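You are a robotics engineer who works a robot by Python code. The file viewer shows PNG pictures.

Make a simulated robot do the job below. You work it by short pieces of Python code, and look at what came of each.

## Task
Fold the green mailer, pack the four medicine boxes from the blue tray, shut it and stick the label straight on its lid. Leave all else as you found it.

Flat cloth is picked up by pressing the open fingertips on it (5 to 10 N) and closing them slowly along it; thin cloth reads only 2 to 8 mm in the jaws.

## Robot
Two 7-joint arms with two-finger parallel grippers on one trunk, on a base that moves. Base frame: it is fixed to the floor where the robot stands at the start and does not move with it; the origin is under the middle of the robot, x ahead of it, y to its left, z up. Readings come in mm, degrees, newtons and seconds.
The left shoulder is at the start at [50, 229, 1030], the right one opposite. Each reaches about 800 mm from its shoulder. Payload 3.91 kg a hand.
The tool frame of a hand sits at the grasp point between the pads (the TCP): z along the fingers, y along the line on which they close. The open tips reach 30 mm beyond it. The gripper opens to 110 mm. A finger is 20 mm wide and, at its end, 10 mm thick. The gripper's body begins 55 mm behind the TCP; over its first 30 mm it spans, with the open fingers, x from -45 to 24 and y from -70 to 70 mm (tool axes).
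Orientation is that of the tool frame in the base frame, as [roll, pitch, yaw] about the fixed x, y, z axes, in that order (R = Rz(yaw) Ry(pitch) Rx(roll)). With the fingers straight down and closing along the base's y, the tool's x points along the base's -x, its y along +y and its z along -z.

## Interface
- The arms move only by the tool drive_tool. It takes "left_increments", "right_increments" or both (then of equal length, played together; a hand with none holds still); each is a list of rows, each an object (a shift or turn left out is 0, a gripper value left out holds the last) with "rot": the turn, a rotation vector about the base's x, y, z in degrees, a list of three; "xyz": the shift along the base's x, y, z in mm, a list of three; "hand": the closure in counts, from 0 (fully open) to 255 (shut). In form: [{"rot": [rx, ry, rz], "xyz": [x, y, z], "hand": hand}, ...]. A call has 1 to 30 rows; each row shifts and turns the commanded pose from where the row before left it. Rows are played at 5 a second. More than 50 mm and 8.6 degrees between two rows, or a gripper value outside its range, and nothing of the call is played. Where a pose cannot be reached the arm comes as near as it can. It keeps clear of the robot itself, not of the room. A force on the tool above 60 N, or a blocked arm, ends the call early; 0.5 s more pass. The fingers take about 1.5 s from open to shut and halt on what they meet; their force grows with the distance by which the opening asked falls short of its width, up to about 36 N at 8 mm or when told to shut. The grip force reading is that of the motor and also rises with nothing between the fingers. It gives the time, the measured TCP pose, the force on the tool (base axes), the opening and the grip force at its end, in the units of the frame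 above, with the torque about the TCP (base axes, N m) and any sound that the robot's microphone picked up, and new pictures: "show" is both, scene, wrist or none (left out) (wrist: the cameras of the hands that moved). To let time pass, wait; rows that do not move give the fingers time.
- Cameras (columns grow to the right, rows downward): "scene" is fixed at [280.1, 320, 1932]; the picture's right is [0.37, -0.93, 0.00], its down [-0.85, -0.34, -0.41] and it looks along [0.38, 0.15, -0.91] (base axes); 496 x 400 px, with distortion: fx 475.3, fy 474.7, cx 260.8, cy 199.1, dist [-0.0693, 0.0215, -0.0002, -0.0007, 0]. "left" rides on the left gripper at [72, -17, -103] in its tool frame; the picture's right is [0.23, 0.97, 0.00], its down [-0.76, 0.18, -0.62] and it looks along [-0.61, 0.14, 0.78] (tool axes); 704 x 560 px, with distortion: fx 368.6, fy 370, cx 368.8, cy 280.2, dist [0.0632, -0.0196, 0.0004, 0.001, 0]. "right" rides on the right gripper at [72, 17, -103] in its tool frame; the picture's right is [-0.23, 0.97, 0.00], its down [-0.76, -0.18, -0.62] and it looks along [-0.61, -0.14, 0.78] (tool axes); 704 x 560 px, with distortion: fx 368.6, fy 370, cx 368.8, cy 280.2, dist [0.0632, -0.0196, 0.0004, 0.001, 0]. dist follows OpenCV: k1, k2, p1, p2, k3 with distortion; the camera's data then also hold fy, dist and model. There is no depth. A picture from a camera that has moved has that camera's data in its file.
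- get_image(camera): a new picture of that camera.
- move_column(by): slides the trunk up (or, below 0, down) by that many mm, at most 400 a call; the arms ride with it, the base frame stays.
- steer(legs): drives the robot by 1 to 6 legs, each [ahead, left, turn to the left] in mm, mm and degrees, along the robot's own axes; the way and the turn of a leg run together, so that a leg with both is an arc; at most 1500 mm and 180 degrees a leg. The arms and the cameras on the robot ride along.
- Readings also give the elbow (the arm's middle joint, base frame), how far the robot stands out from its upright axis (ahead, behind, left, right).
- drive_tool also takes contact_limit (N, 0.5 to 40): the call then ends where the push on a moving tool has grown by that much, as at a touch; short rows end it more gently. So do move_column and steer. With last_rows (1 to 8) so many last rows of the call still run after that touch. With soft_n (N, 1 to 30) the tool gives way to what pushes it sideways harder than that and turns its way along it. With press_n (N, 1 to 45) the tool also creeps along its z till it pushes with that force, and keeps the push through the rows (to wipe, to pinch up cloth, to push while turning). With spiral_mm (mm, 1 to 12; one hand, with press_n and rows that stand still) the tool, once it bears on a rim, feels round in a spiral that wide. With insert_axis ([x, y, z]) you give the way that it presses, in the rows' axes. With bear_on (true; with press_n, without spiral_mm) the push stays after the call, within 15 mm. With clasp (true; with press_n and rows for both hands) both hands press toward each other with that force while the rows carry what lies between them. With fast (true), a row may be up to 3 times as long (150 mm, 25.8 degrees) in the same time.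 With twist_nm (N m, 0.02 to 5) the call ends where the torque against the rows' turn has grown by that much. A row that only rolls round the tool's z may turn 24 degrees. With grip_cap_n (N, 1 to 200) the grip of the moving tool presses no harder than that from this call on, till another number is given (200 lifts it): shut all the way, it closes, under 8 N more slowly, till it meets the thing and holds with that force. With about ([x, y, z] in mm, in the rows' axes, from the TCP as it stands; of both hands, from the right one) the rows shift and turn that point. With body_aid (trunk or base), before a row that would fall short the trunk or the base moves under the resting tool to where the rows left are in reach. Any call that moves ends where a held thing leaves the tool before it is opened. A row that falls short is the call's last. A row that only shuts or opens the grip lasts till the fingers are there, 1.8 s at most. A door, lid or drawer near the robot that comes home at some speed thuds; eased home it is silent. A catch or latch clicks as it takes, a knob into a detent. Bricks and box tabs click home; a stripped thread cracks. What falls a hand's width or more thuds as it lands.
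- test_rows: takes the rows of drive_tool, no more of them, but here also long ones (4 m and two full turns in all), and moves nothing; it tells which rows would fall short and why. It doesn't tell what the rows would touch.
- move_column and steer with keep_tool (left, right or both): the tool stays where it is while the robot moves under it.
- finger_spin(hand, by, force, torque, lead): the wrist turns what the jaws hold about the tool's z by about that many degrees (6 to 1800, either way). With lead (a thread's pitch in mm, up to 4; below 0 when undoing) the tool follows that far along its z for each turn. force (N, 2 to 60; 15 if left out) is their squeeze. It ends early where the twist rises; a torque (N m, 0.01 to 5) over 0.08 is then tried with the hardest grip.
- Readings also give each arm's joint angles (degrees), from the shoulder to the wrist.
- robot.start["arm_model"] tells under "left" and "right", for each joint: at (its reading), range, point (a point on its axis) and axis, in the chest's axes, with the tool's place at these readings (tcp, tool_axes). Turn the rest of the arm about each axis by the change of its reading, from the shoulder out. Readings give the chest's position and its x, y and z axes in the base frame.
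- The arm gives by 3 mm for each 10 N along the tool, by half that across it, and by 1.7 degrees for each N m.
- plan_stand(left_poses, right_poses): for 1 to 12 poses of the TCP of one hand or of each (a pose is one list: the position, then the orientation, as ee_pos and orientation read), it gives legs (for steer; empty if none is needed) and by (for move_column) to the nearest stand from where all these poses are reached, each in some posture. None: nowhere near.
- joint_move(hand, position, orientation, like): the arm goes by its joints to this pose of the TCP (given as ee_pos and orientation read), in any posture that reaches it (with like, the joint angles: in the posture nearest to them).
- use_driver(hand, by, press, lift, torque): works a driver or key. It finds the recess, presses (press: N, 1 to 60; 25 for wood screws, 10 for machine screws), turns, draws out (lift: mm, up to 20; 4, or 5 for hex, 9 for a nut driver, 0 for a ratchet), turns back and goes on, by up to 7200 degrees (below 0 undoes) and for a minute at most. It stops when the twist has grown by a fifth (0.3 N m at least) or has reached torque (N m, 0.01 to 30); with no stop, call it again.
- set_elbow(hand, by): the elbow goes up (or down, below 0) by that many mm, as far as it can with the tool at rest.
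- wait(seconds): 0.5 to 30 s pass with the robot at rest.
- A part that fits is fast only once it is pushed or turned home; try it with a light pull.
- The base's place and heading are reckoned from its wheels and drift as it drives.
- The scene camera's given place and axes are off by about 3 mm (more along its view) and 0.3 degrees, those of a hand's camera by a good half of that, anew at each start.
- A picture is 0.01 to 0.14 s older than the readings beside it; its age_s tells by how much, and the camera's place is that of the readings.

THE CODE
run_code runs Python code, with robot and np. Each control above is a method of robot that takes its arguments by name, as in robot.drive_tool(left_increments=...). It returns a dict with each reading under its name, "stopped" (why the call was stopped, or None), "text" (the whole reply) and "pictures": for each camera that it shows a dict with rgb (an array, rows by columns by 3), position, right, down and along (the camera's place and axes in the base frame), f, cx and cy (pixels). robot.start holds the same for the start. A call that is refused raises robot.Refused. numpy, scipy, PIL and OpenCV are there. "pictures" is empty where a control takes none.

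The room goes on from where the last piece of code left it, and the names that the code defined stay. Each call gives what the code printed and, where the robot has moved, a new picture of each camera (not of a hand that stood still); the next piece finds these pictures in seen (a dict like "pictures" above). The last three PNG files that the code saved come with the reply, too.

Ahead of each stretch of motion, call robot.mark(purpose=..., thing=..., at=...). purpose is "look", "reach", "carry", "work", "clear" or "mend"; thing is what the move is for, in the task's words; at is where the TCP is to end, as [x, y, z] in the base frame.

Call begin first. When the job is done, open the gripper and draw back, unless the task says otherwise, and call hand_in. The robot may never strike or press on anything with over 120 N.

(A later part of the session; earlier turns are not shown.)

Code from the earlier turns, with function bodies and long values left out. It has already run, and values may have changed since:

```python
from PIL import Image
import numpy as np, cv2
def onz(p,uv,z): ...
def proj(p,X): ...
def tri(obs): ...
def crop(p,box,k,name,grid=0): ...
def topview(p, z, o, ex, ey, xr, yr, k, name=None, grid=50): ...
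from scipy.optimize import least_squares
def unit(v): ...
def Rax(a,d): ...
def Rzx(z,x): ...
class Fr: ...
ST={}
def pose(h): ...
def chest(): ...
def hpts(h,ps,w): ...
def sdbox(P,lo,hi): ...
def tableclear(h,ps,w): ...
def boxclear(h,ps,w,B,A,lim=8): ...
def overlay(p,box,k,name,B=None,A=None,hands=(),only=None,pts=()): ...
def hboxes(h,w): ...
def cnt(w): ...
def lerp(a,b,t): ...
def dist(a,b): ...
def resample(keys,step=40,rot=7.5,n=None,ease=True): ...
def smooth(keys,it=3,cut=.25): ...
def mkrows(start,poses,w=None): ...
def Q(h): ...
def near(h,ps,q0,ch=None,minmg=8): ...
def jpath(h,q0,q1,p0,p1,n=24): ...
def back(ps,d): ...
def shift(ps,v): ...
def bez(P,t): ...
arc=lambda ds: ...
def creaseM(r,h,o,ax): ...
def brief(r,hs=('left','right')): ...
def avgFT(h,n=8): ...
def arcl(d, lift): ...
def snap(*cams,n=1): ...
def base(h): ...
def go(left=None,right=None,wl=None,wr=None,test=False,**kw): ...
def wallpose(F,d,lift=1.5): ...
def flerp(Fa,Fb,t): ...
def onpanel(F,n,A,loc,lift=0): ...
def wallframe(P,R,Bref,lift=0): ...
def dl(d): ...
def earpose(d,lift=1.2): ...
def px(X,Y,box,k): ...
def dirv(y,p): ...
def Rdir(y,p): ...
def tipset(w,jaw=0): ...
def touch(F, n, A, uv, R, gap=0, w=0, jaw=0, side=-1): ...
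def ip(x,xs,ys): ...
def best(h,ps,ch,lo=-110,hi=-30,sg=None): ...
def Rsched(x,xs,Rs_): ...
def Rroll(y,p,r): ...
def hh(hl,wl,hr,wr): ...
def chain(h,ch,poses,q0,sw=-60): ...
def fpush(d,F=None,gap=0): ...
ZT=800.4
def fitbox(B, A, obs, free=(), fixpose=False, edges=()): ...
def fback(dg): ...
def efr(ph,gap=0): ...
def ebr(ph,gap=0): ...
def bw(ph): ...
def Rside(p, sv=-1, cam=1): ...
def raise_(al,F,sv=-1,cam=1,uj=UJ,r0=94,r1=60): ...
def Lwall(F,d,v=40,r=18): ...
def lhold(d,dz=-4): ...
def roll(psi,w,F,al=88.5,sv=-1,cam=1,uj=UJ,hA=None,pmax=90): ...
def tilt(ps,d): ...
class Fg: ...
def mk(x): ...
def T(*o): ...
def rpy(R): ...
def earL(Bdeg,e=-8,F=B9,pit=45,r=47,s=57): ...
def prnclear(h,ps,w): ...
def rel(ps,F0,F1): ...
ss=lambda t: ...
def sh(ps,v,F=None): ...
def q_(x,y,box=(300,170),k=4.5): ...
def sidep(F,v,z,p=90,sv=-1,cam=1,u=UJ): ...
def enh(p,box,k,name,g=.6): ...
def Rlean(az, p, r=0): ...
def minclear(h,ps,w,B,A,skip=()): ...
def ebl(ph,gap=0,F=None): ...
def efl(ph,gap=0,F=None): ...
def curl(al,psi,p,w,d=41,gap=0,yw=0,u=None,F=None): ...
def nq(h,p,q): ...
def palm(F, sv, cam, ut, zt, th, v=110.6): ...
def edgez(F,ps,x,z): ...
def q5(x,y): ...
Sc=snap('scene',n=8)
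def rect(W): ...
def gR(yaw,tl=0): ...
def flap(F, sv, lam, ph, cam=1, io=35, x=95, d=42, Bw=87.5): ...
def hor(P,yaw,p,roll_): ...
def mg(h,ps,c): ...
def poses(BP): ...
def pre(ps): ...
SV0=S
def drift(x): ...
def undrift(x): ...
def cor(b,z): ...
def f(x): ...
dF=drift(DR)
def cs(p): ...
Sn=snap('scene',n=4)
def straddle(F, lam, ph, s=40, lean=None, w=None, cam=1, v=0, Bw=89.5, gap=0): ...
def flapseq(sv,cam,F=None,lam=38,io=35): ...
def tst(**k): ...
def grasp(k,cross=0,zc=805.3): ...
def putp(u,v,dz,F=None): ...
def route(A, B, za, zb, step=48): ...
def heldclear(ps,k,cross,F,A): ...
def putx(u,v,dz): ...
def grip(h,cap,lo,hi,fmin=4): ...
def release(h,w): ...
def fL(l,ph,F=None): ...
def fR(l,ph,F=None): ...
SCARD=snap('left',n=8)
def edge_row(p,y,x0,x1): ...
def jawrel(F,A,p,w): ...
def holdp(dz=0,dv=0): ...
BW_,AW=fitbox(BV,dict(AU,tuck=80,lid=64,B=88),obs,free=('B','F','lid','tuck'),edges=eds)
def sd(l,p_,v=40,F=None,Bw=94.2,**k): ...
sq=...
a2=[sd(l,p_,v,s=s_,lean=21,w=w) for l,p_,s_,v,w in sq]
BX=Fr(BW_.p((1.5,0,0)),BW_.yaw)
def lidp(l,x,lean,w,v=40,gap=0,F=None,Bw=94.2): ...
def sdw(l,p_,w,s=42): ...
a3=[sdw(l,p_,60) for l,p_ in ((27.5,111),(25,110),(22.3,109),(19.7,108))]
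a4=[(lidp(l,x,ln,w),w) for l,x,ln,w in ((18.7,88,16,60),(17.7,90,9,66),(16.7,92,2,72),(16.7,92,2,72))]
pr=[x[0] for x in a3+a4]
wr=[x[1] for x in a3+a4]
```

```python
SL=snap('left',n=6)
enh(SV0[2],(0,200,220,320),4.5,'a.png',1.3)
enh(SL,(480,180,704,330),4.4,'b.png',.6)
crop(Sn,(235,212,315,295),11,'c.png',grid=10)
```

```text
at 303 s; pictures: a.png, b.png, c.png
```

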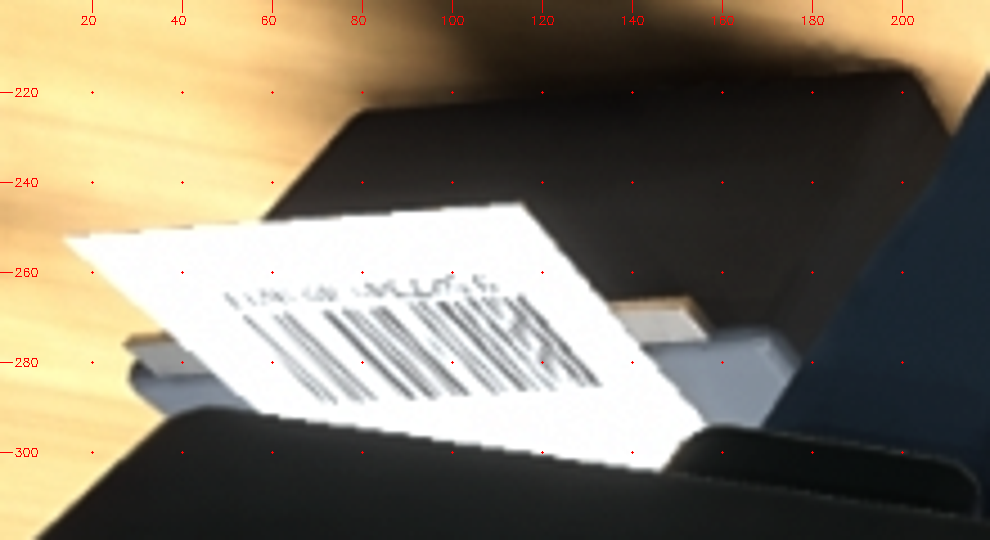

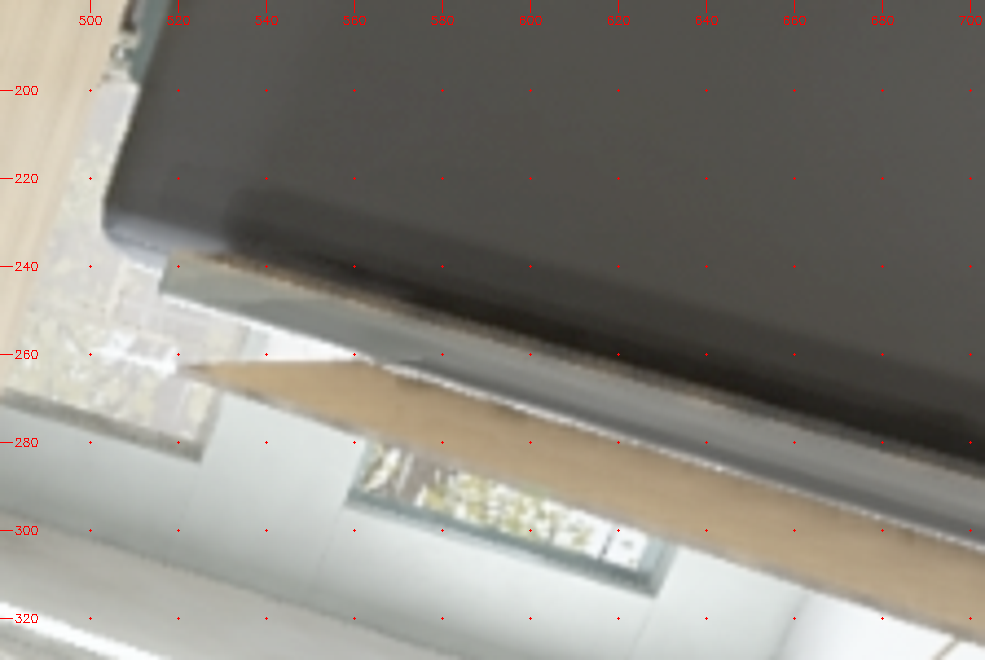

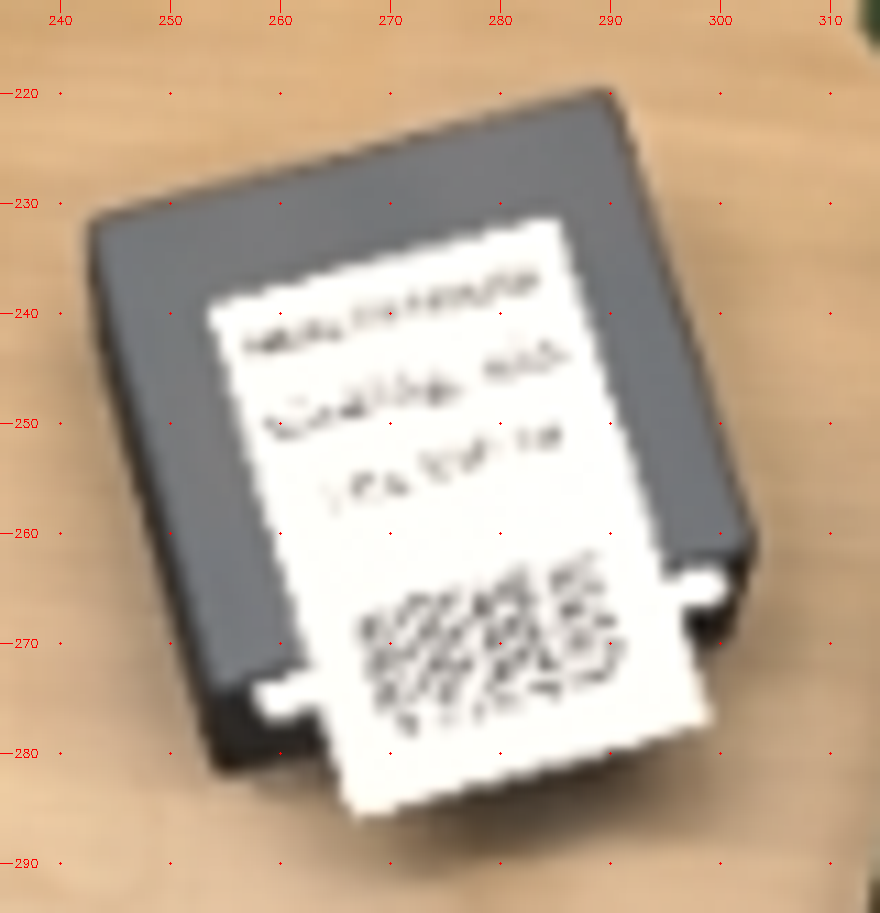

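```python
print(tri([(Sn,(299.3,277.3)),(SL,(519.5,263))]),tri([(Sn,(300.8,266)),(SL,(516,246))]))
print([ (dF(X).round(1),res.round(1)) for X,res in (tri([(Sc,(299.3,277.3)),(SV0[2],(13,252.3))]),tri([(Sc,(266.7,286.2)),(SV0[2],(116,244.3))]),tri([(Sc,(258.5,277.2)),(SV0[2],(153,267.5))]))])
for z in (872,874):
    W=onz(Sn,np.array([(253.3,238.7),(285.2,231),(299.3,277.3),(266.7,286.2)]),z);m=rect(W);print(z,m)
LF=Fr(m['c'],m['yaw']);print([LF.inv(onz(Sn,q,873)).round(1) for q in ((258.5,277.2),(300.8,266))],[LF.inv(onz(Sn,q,870)).round(0) for q in ((243,231),(290,219.5),(303,262),(253.5,274))])
a=SCARD['rgb'];crop(a,(590,195,704,295),8,'a.png',grid=10)
```

```text
(array([571.48, 348.36, 875.54]), array([0.54, 0.54])) (array([597.7 , 353.99, 875.53]), array([0.25, 0.25]))
[(array([571.5, 347.7, 875.8]), array([0.1, 0.1])), (array([525.3, 408.9, 875. ]), array([0., 0.])), (array([537.7, 433.5, 874.7]), array([0.3, 0.3]))]
872 {'c': array([595.99, 413.62, 872.  ]), 'L': np.float64(116.7918165337038), 'W': np.float64(77.27757752652421), 'yaw': np.float64(36.864715559892)}
874 {'c': array([595.4 , 413.44, 874.  ]), 'L': np.float64(116.57061356185359), 'W': np.float64(77.13121427682417), 'yaw': np.float64(36.864715559892)}
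[array([-33.4,  50.7,  -1. ]), array([-33.3, -49.6,  -1. ])] [array([85., 57., -4.]), array([ 84., -59.,  -4.]), array([-25., -58.,  -4.]), array([-22.,  60.,  -4.])]
at 303 s; pictures: a.png
```

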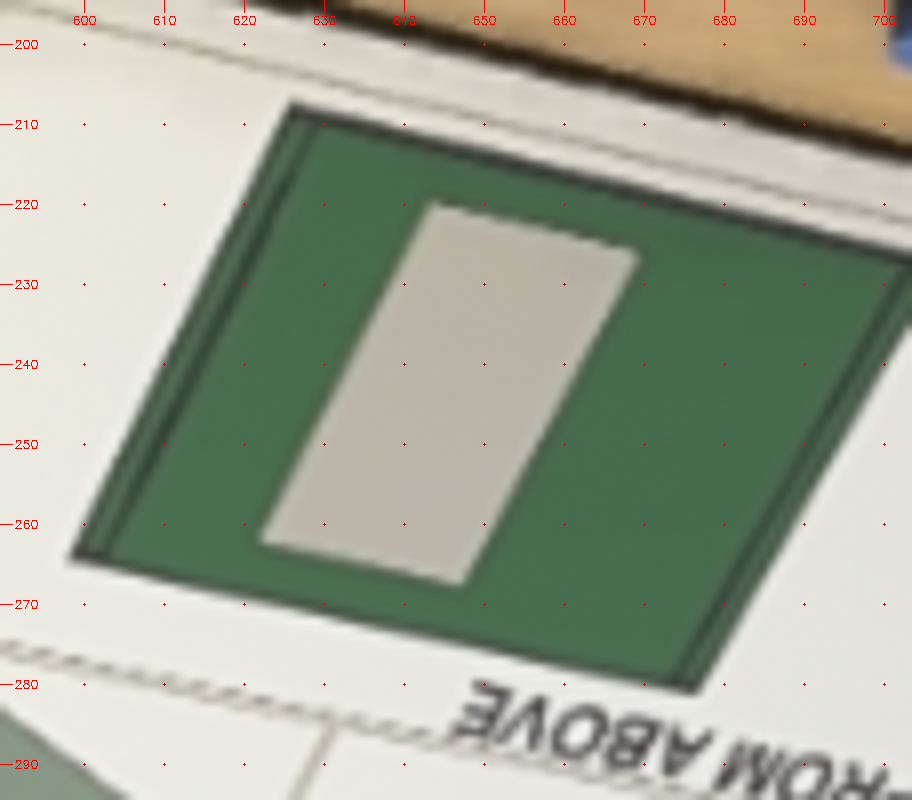

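```python
Hm=cv2.getPerspectiveTransform(np.float32([[643.3,219.7],[669.7,226],[647.3,267.7],[621.7,262.3]]),np.float32([[-58,-38],[-58,38],[58,38],[58,-38]]))
print(cv2.perspectiveTransform(np.float32([[[625.7,207],[598,264.5],[676.7,281.3]]]),Hm).round(1))
LF=Fr((595,413.3,875.3),36.9)
BY=Fr(BX.p((-7,0,0)),BX.yaw)
def lgrip(dl,side,depth=21):
    # pose in the label's frame; side=+1: camera on the hand's left
    d=np.array([np.cos(np.radians(dl)),-np.sin(np.radians(dl)),0]);R=Rzx(d,side*np.cross([0,0,1],d))
    return np.array([-58+depth-10*abs(np.sin(np.radians(dl))),0,0])-30*d,R
def onlid(g,F,u=3,v=-19,tilt_=9,h=11,dz=0):
    # label frame tilted about the grip so that the near end is h above the lid
    o=np.array([-40.,0,0]);M=Rax((0,1,0),tilt_);return F.pose(np.array([u-40,v,75.3+h+dz])+M@(g[0]-o),M@g[1])
AF=dict(AW,B=90,F=85,lid=90,tuck=90,dL=90,dR=90)
L0=pose('left');Lu=shift(L0,(0,0,14));Lb_=sh(back(L0,70),(0,0,22),BY)
for dl in (15,25,35,45):
    for side in (1,-1):
        g=lgrip(dl,side);G=LF.pose(*g);P=onlid(g,BY)
        seq=[Lu,Lb_,back(G,45),G,shift(G,(-20,-15,30)),onlid(g,BY,dz=25),P,back(P,45)]
        print(dl,side,minclear('left',P,1,BY,AF,('lid',)),round(tableclear('left',P,1)),best('left',G,chest(),sg=-1),best('left',P,chest(),sg=-1),tst(left=seq)[:120])
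```

```text
[[[-77.4 -97.6]
  [ 76.4 -97.4]
  [ 77.8 140.1]]]
15 1 (2, 'F-/tuck') 43 (array([  3.,  28., -50., 123., -67., -81., -12.]), 21) (array([ 39.,  17., -74., 106., -35., -73., -11.]), 38) every row is in reach
15 -1 (2, 'F+/tuck') 43 (array([  3.,  28., -50., 123., -67., -81., 168.]), 4) (array([  86.,    9., -124.,  106.,   -4.,  -90., -145.]), 23) every row is in reach
25 1 (2, 'F-/tuck') 42 (array([ -6.,  31., -42., 127., -66., -65., -12.]), 17) (array([ 21.,  15., -53., 110., -33., -50., -31.]), 34) every row is in reach
25 -1 (2, 'F+/tuck') 42 (array([  60.,   43., -115.,  127.,  -41., -109., -160.]), 6) (array([ 21.,  15., -53., 110., -33., -50., 149.]), 23) every row is in reach
35 1 (2, 'F-/tuck') 40 (array([-15.,  31., -29., 129., -63., -45., -13.]), 15) (array([ 18.,  18., -47., 111., -19., -37., -42.]), 33) every row is in reach
35 -1 (2, 'F+/tuck') 40 (array([  66.,   49., -123.,  129.,  -45.,  -99., -155.]), 15) (array([ 18.,  18., -47., 111., -19., -37., 138.]), 33) every row is in reach
45 1 (2, 'F-/tuck') 38 (array([-23.,  27., -16., 130., -52., -24., -23.]), 14) (array([ 17.,  19., -40., 110.,   6., -27., -64.]), 34) every row is in reach
45 -1 (-4, 'bump/F') 38 (array([-23.,  27., -16., 130., -52., -24., 157.]), 14) (array([ 17.,  19., -40., 110.,   6., -27., 116.]), 34) every row is in reach
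at 303 s; pictures: scene
```

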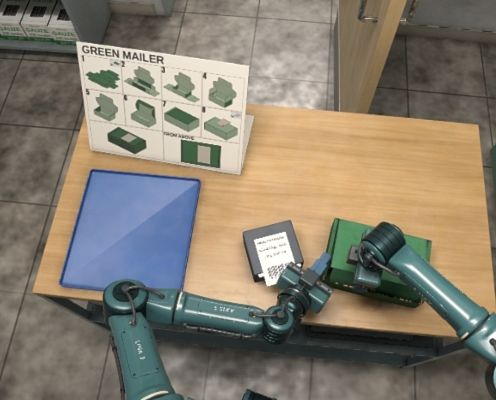

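```python
import inspect
S=snap('scene','right','left',n=3)
print(type(S), S.keys() if hasattr(S,'keys') else len(S))
print(Lu,Lb_,BX.o,BX.yaw,BY.o,BY.yaw,AF)
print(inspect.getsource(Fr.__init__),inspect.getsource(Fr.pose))
```

```text
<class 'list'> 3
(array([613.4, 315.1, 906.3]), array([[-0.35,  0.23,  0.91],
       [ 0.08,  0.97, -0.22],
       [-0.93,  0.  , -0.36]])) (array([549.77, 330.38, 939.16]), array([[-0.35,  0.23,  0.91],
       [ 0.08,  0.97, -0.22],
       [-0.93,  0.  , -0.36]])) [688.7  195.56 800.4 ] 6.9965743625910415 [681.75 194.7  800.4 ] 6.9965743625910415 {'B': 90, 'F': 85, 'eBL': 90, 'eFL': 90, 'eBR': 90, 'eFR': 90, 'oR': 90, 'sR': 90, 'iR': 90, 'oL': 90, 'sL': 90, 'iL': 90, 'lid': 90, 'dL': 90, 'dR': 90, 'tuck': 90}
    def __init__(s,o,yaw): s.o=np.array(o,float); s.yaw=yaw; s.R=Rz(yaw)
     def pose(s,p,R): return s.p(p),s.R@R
at 303 s; pictures: none, as the robot has not moved
```

```python
Image.fromarray(S[1]['rgb']).save('r.png');Image.fromarray(S[2]['rgb']).save('l.png')
crop(S[0]['rgb'],(140,40,400,260),4,'s.png',grid=20)
```

```text
at 303 s; pictures: r.png, l.png, s.png
```

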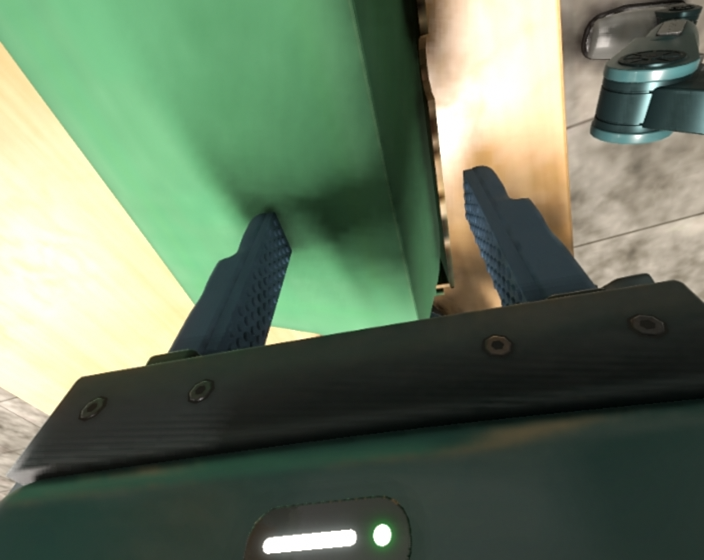

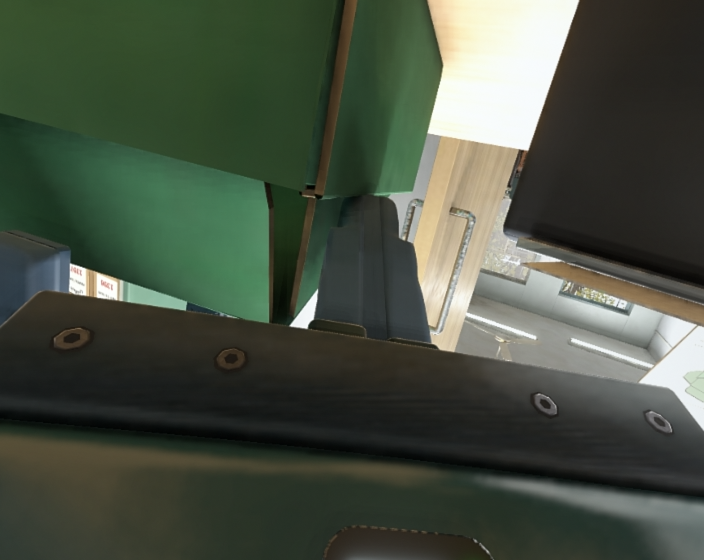

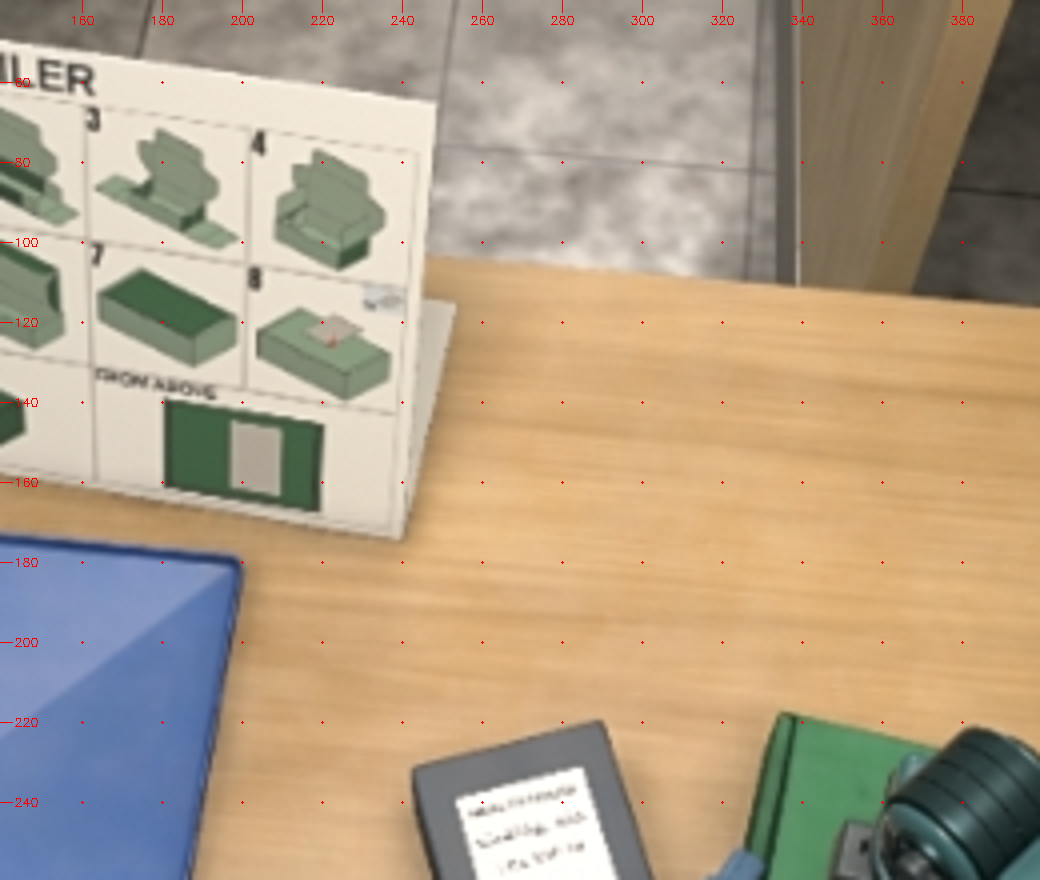

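```python
crop(S[0]['rgb'],(0,0,496,400),2.4,'s0.png',grid=40)
crop(S[0]['rgb'],(216,190,496,400),4,'s.png',grid=20)
print(Q('left'),Q('right'),pose('left'),pose('right'))
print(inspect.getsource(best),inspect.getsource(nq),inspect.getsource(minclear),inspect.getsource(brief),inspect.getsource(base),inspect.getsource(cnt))
```

```text
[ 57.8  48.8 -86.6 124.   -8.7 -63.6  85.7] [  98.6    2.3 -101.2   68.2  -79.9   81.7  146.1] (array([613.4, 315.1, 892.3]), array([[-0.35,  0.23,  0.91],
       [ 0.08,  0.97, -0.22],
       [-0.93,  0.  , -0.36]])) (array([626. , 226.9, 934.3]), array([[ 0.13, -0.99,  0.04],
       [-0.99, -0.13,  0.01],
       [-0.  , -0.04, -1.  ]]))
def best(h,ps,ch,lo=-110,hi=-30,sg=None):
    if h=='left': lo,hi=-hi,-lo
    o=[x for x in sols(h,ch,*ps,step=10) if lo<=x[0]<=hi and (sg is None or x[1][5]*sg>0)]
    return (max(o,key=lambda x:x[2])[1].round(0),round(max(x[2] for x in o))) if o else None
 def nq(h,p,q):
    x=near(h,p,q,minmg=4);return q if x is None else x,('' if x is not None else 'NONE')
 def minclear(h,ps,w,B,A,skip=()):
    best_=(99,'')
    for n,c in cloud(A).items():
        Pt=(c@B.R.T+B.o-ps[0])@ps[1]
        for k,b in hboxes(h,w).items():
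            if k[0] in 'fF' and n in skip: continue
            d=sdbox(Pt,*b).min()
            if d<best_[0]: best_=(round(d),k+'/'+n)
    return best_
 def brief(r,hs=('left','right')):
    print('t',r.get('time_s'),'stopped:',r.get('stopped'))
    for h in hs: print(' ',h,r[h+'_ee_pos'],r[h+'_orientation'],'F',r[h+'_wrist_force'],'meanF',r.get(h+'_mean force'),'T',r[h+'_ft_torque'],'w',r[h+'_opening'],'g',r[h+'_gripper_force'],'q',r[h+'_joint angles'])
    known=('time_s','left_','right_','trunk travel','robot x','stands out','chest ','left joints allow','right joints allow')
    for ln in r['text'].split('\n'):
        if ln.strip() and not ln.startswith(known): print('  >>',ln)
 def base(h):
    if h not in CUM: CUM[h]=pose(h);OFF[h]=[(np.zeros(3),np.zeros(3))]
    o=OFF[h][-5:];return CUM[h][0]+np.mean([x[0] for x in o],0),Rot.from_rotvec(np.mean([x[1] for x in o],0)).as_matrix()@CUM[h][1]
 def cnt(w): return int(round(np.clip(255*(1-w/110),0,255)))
at 303 s; pictures: s0.png, s.png
```

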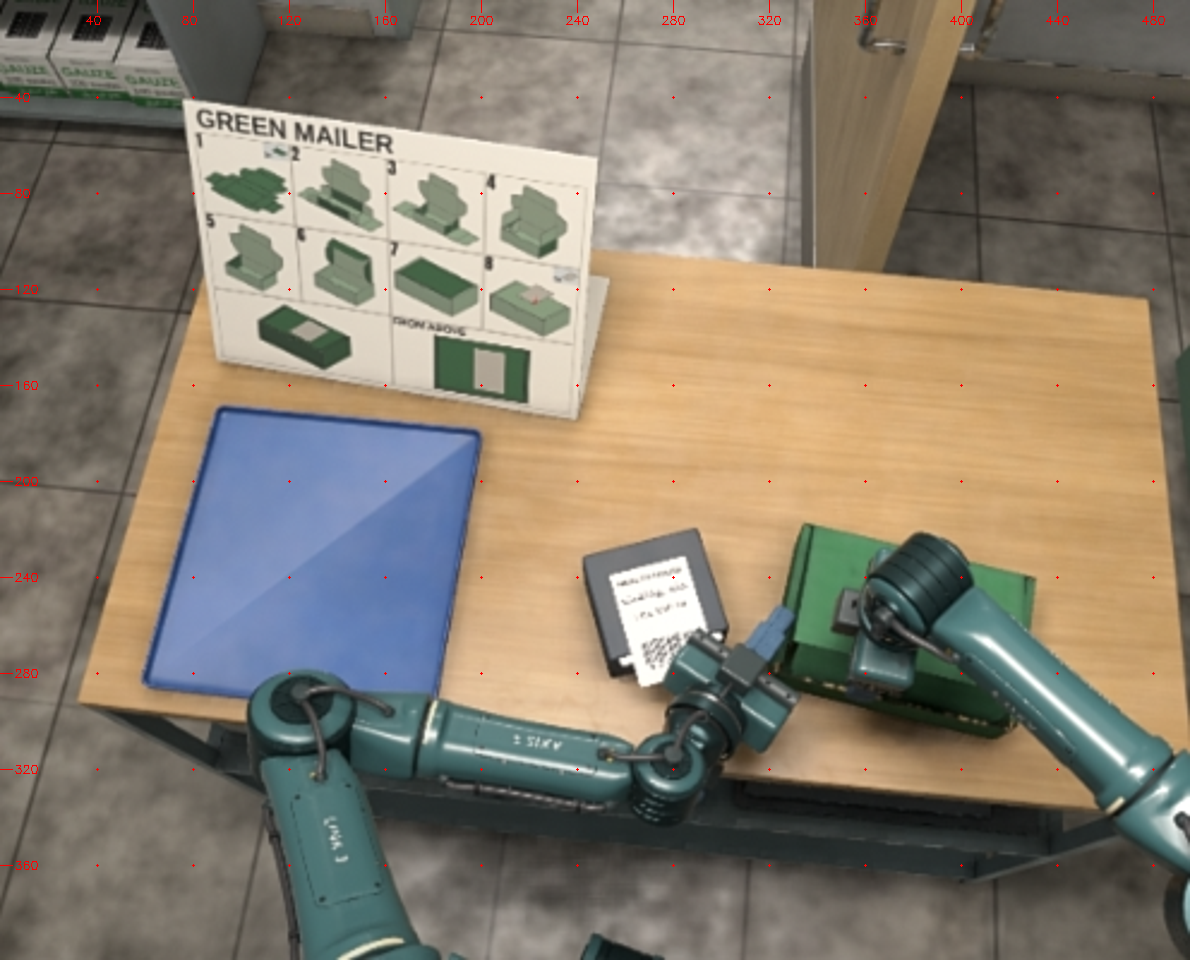

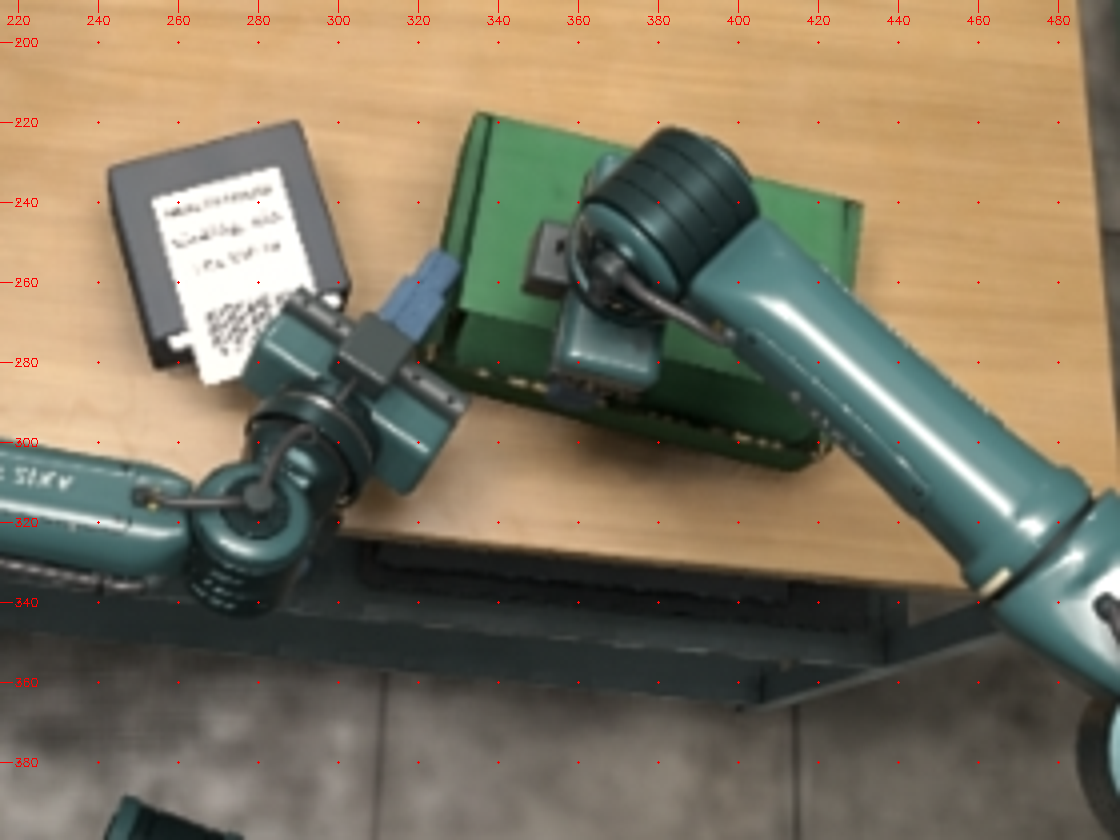

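```python
print(ST['right_wrist_force'],ST['left_wrist_force'],BY.R.T@np.array(ST['right_wrist_force']))
A17=dict(AF);A17.update(lid=73,tuck=100)
g=lgrip(30,1);G=LF.pose(*g);print(G)
Gp=shift(G,LF.R@[-45,10,0])
lab=np.array([LF.p([u,v,0]) for u in np.linspace(-58,58,24) for v in np.linspace(-38,38,16)])
def labclear(ps,w,h='left'):
    P=(lab-ps[0])@ps[1];return min((round(float(sdbox(P,*b).min())),k) for k,b in hboxes(h,w).items())
m1=lerp(Lb_,Gp,.5);m1=(np.array([490,352,915.]),m1[1])
keys=[base('left'),Lu]+smooth([Lu,Lb_,m1,shift(Gp,LF.R@[-14,4,3]),Gp],2)[1:]
pl=resample(keys,step=30,rot=8)
q=Q('left')
wl=[float(np.clip((i-4)*5,0,30)) for i in range(len(pl))]
for p_,w in zip(pl,wl):
    q,t=nq('left',p_,q)
    print(p_[0].round(),w,labclear(p_,w),round(prnclear('left',p_,w)),minclear('left',p_,w,BY,A17),tableclear('left',p_,w),hh(p_,w,pose('right'),72),q.round(),t)
go(left=pl,wl=wl,test=True)
```

```text
[4.6, -0.9, 3.1] [0.9, 2.5, 11.7] [ 4.46 -1.45  3.1 ]
(array([531.63, 384.48, 875.3 ]), array([[-0.12,  0.  ,  0.99],
       [ 0.99,  0.  ,  0.12],
       [ 0.  ,  1.  ,  0.  ]]))
[613. 315. 900.] 0.0 (23, 'body') 19 (3, 'f-/dL') 42.53523148685497 41 [ 57.  49. -84. 125.  -6. -64.  83.] 
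[593. 320. 917.] 0.0 (37, 'F+') 29 (10, 'f-/lid') 59.327361544994076 51 [ 57.  52. -83. 131.  -6. -67.  83.] 
[566. 327. 929.] 0.0 (42, 'f+') 33 (24, 'f-/lid') 77.50194739977708 69 [ 57.  54. -84. 137.  -6. -72.  81.] 
[542. 334. 933.] 0.0 (40, 'f+') 41 (45, 'f-/lid') 89.64254464668684 81 [ 57.  54. -84. 137.  -6. -72.  81.] NONE
[528. 338. 930.] 0.0 (41, 'f+') 44 (59, 'f-/lid') 93.97310208538589 90 [ 57.  54. -84. 137.  -6. -72.  81.] NONE
[517. 342. 926.] 5.0 (41, 'f+') 45 (67, 'f-/F') 96.24781060683064 97 [ 57.  54. -84. 137.  -6. -72.  81.] NONE
[508. 346. 921.] 10.0 (41, 'f+') 46 (72, 'f-/F') 96.1647221616721 103 [ 57.  54. -84. 137.  -6. -72.  81.] NONE
[500. 349. 917.] 15.0 (41, 'f+') 48 (76, 'f-/F') 89.61108115292075 111 [ 57.  54. -84. 137.  -6. -72.  81.] NONE
[493. 351. 911.] 20.0 (41, 'f+') 48 (80, 'f-/F') 82.5557158925277 117 [ 57.  54. -84. 137.  -6. -72.  81.] NONE
[488. 354. 905.] 25.0 (41, 'f-') 49 (83, 'f-/F') 75.18509004105681 123 [ 57.  54. -84. 137.  -6. -72.  81.] NONE
[484. 356. 899.] 30.0 (41, 'f-') 50 (87, 'f-/F') 66.63856904799913 130 [ 57.  54. -84. 137.  -6. -72.  81.] NONE
[482. 357. 893.] 30.0 (40, 'f-') 49 (91, 'f-/eFL') 60.133658500781394 136 [  56.   44. -114.  139.  -42. -111.   28.] 
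[480. 359. 886.] 30.0 (39, 'f-') 48 (95, 'f-/eFL') 54.09332497926721 140 [  49.   45. -109.  136.  -49. -108.   18.] 
[480. 361. 879.] 30.0 (36, 'f-') 44 (97, 'f-/eFL') 48.137849475102485 141 [  47.   45. -109.  134.  -54. -108.   12.] 
[490. 365. 875.] 30.0 (28, 'f+') 34 (93, 'f-/eFL') 43.619377968169125 141 [  51.   45. -112.  132.  -52. -108.   14.] 
15 rows; left hand would fall short: row 6, 7 (row 6: joint 4 at its end (1 is at the shoulder); short by 11.0 mm and 6.0 degrees; another posture of the arm reaches the last pose; with body_aid the robot looks for a place from which the rows are in reach)
at 303 s; pictures: scene
```

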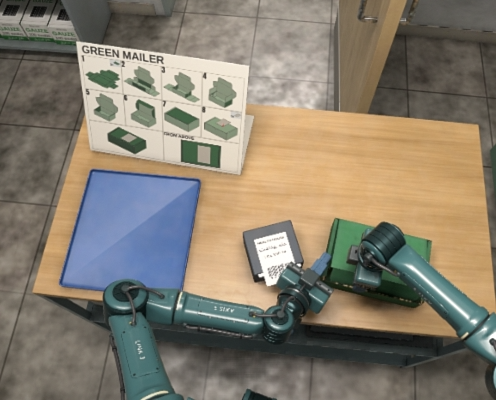

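```python
def Rh(az,pitch,roll):  # fingers along az, pitch down; roll 0 = camera below, 90 = camera on the left
    z=np.array([np.cos(np.radians(az))*np.cos(np.radians(pitch)),np.sin(np.radians(az))*np.cos(np.radians(pitch)),-np.sin(np.radians(pitch))])
    l=unit(np.cross([0,0,1],z));dn=np.cross(l,z);dn=dn if dn[2]<0 else -dn
    return Rzx(z,dn*np.cos(np.radians(roll))+l*np.sin(np.radians(roll)))
print(dist((G[0],Rh(6.9,0,90)),G),dist((pose('left')[0],Rh(-13.6,21,0)),pose('left')))
Gp=shift(G,LF.R@[-34,4,0])
keys=[Lu,(np.array([575,326,925.]),Rh(-10,14,8)),(np.array([535,338,918.]),Rh(-2,5,35)),(np.array([503,352,897.]),Rh(5,0,68)),(Gp[0]+LF.R@[-8,0,0],Rh(6.9,0,88)),Gp]
keys=[base('left')]+smooth(keys,2)
pl=resample(keys,step=26,rot=8)
q=Q('left')
wl=[float(np.clip((i-4)*5,0,30)) for i in range(len(pl))]
for p_,w in zip(pl,wl):
    q,t=nq('left',p_,q)
    print(p_[0].round(),w,labclear(p_,w),round(prnclear('left',p_,w)),minclear('left',p_,w,BY,A17),round(tableclear('left',p_,w)),hh(p_,w,pose('right'),72),q.round(),t)
go(left=pl,wl=wl,test=True)
```

```text
(np.float64(0.0), np.float64(1.0510389349946806e-14)) (np.float64(0.0), np.float64(0.22360677504513274))
[613. 315. 898.] 0.0 (21, 'body') 18 (3, 'f-/dL') 41 41 [ 57.  49. -84. 125.  -7. -64.  83.] 
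[598. 319. 914.] 0.0 (35, 'body') 27 (9, 'f-/lid') 49 51 [ 57.  50. -85. 129. -11. -68.  82.] 
[577. 326. 922.] 0.0 (38, 'F+') 32 (19, 'f-/lid') 52 68 [ 56.  51. -88. 133. -18. -74.  79.] 
[562. 330. 922.] 0.0 (38, 'f+') 32 (28, 'f-/lid') 52 79 [ 55.  51. -91. 135. -24. -80.  74.] 
[551. 333. 921.] 0.0 (35, 'f+') 32 (37, 'f-/lid') 50 84 [ 55.  50. -94. 136. -30. -85.  69.] 
[540. 337. 918.] 5.0 (30, 'f-') 33 (46, 'f-/lid') 49 88 [ 54.  49. -97. 136. -34. -89.  63.] 
[531. 340. 914.] 10.0 (26, 'f-') 33 (51, 'f-/F') 50 92 [  54.   48. -100.  136.  -38.  -93.   57.] 
[523. 343. 910.] 15.0 (25, 'f-') 33 (54, 'f-/F') 52 97 [  54.   47. -103.  136.  -41.  -97.   50.] 
[515. 347. 905.] 20.0 (24, 'f-') 33 (57, 'f-/F') 55 103 [  54.   46. -106.  135.  -44. -100.   44.] 
[509. 350. 900.] 25.0 (24, 'f-') 33 (62, 'f-/F') 50 111 [  54.   45. -108.  134.  -46. -103.   37.] 
[503. 354. 893.] 30.0 (24, 'f-') 34 (68, 'f-/F') 46 120 [  53.   44. -110.  134.  -48. -105.   30.] 
[499. 357. 886.] 30.0 (24, 'f-') 33 (77, 'f-/eFL') 43 130 [  52.   44. -111.  133.  -50. -106.   24.] 
[497. 362. 877.] 30.0 (25, 'f+') 31 (84, 'f-/F') 39 136 [  51.   45. -111.  132.  -51. -107.   17.] 
[502. 367. 875.] 30.0 (20, 'f+') 23 (85, 'f-/F') 33 138 [  49.   46. -109.  131.  -51. -104.   13.] 
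14 rows; every row is in reach
at 303 s; pictures: scene
```

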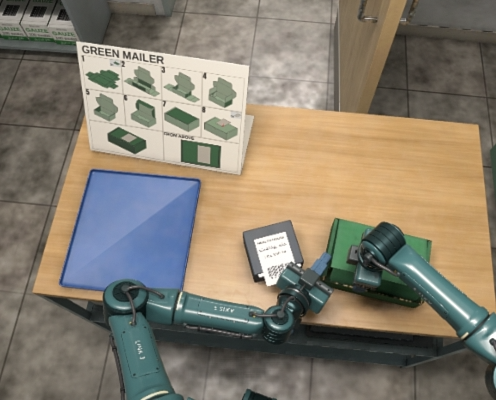

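```python
robot.mark(purpose='reach',thing='label',at=[float(x) for x in Gp[0]])
ls=[16.7]*3+list(np.linspace(16.7,9,len(pl)-2)[1:])
pr=[lidp(l,92,2*(l-9)/7.7,72) for l in ls]
pr=[base('right')]*3+pr[3:]
print(dist(base('right'),lidp(16.7,92,2,72)))
r=go(left=pl,right=pr,wl=wl)
```

```text
(np.float64(0.012350249360717207), np.float64(0.056981957156868476))
t 306.4 stopped: None
  left [501.8, 366.7, 873.8] [90.0, -0.3, 96.8] F [0.0, 0.6, -0.7] meanF None T [0.0, -0.03, 0.02] w 30.3 g 0.1 q [45.5, 46.5, -104.8, 130.7, -52.6, -102.3, 11.3]
  right [621.9, 227.4, 923.8] [-179.6, 0.1, -82.9] F [-0.8, -0.5, 5.0] meanF None T [-0.02, -0.1, 0.0] w 71.8 g 0.1 q [97.3, 1.7, -101.5, 66.8, -79.0, 82.3, 145.2]
   left off target [-0.2 -0.6 -1.5] 0.3 deg
   right off target [ 0.4 -0.2  3.4] 0.4 deg
at 306 s; pictures: scene, right, left
```

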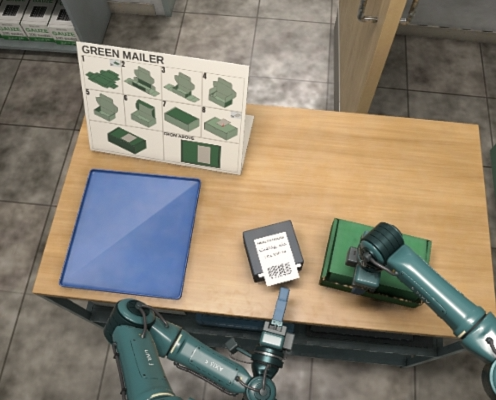

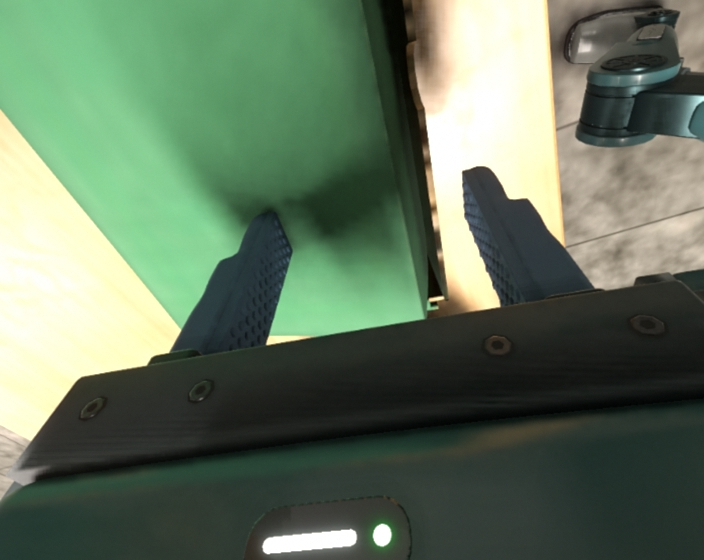

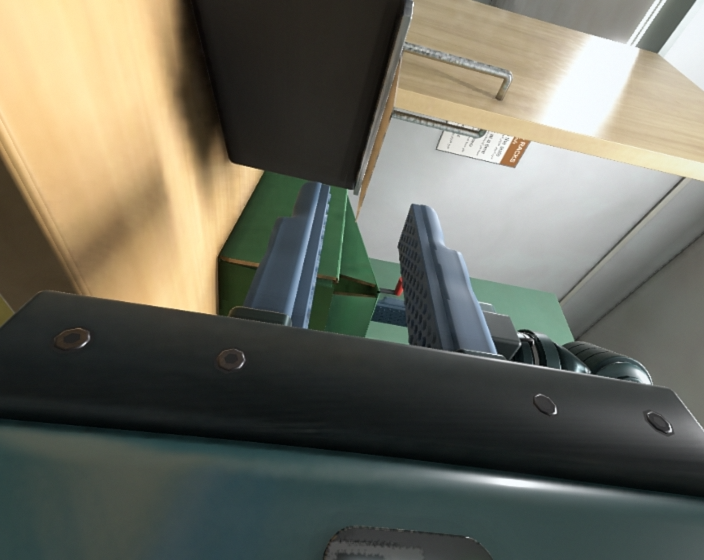

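```python
pr=[lidp(l,92,0,72) for l in np.linspace(9,-2,6)[1:]]
robot.mark(purpose='work',thing='lid of the green mailer',at=[float(x) for x in pr[-1][0]])
r=go(right=pr,contact_limit=10)
print(lidp(0,92,0,72)[0])
```

```text
t 307.7 stopped: None
  right [619.9, 226.9, 904.6] [-179.8, 0.2, -83.0] F [-1.9, -0.8, 4.7] meanF None T [-0.06, -0.06, -0.03] w 71.8 g 0.0 q [95.6, 1.8, -102.5, 67.3, -80.1, 80.7, 145.8]
   right off target [ 0.1 -0.5  2.5] 0.3 deg
[619.83 227.41 905.31]
at 308 s; pictures: scene, right
```

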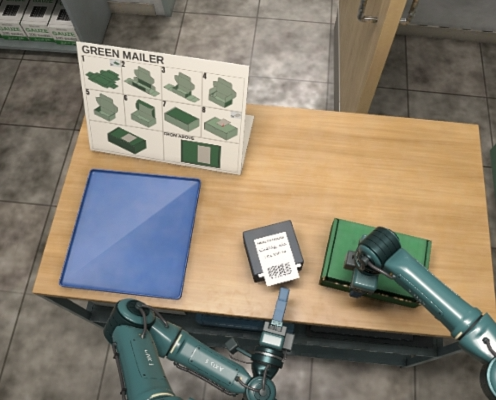

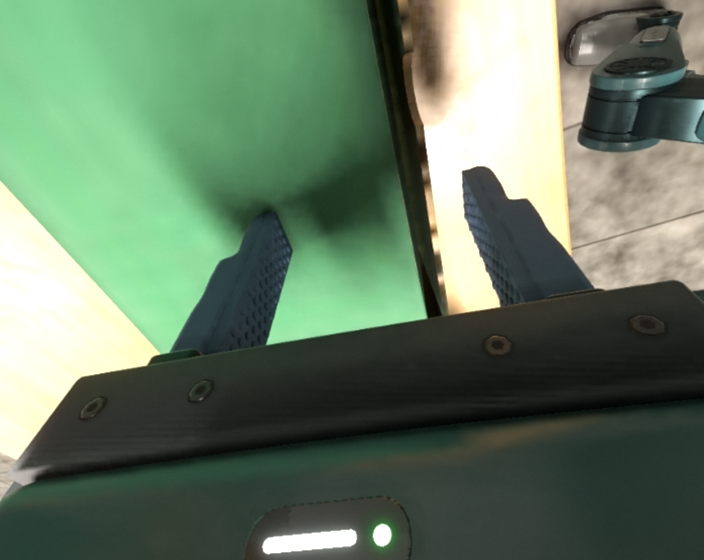

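```python
S=snap('scene','right','left',n=4)
enh(S[2],(200,140,440,360),4.5,'l.png',.6)
enh(S[1],(300,0,500,330),3,'r.png',.6)
crop(S[0]['rgb'],(230,200,450,330),5,'s.png',grid=20)
```

```text
at 308 s; pictures: l.png, r.png, s.png
```

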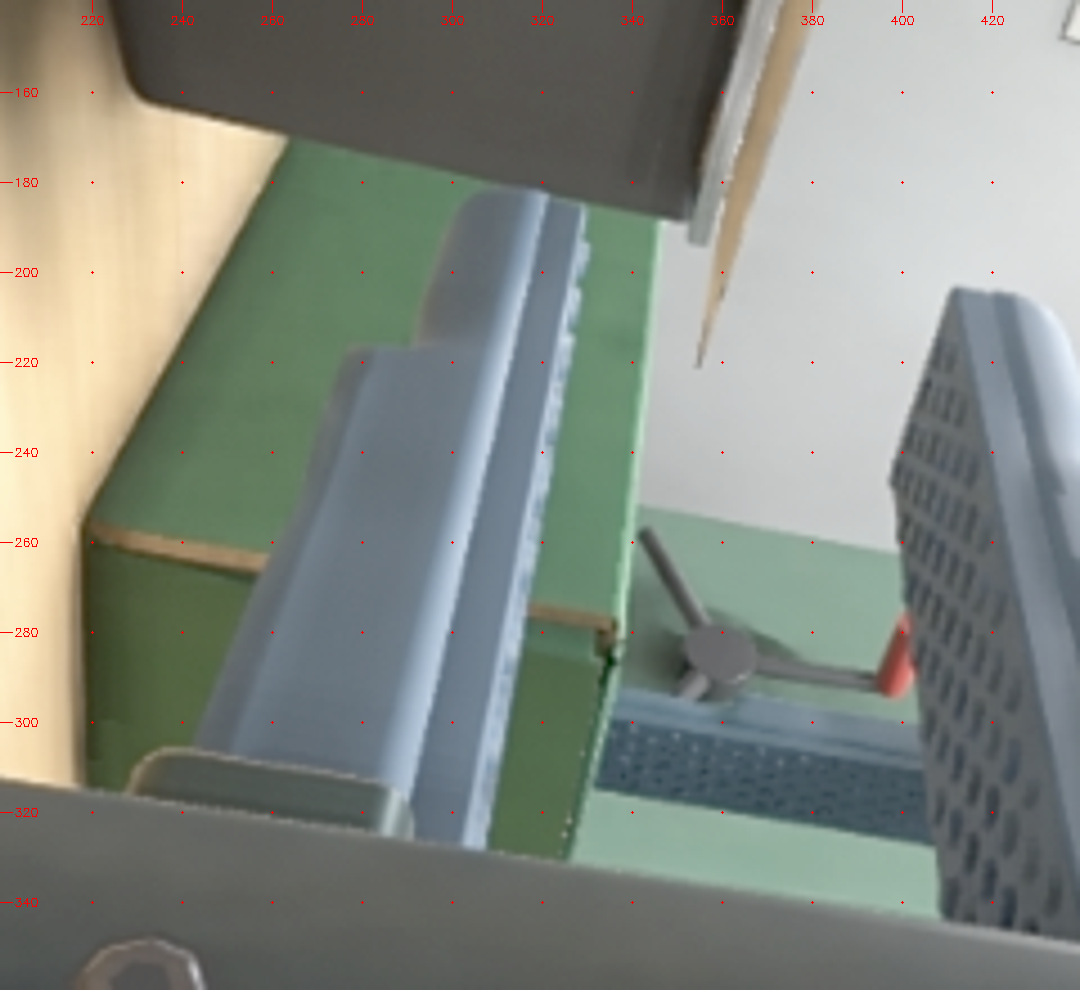

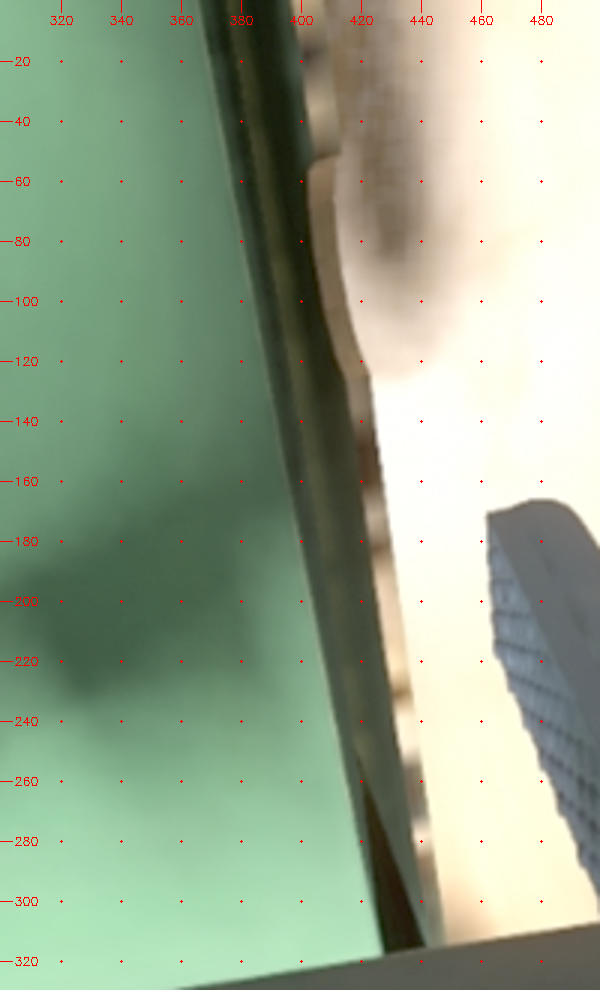

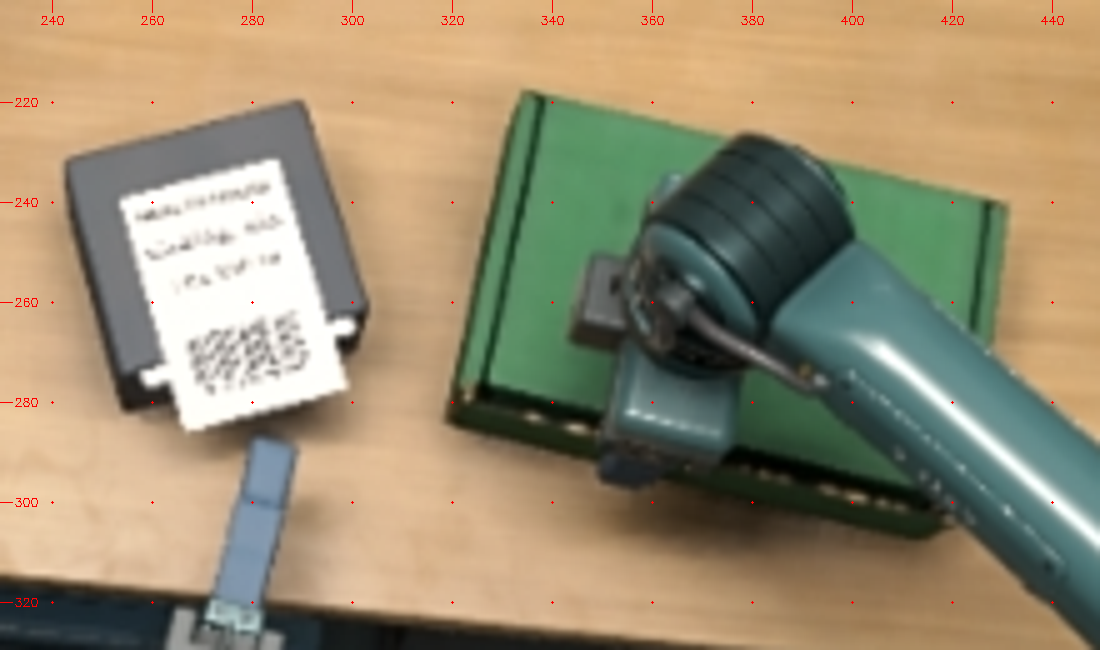

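```python
a=topview(S[0],ZT+75.5,BY.o,BY.R[:,0],BY.R[:,1],(-120,110),(-140,140),4,'t.png',grid=20)
b=topview(S[0],875.3,LF.o,LF.R[:,0],LF.R[:,1],(-110,100),(-80,80),4,'t2.png',grid=20)
L4=[LF.p([u,v,0]) for u,v in ((-58,38),(-58,-38),(58,-38),(58,38))]
im=S[2]
overlay(dict(im,rgb=(255*(im['rgb']/255)**.6).astype(np.uint8)),(280,0,460,260),4,'l.png',pts=[(L4[0],L4[1]),(LF.p([-33.3,-50,-2]),LF.p([-33.3,50,-2]))],hands=[('left',pose('left'),30.3)])
print(proj(im,np.array(L4)))
```

```text
[[393.82 115.93]
 [355.82 228.34]
 [378.75  65.99]
 [418.04 -93.56]]
at 308 s; pictures: t.png, t2.png, l.png
```

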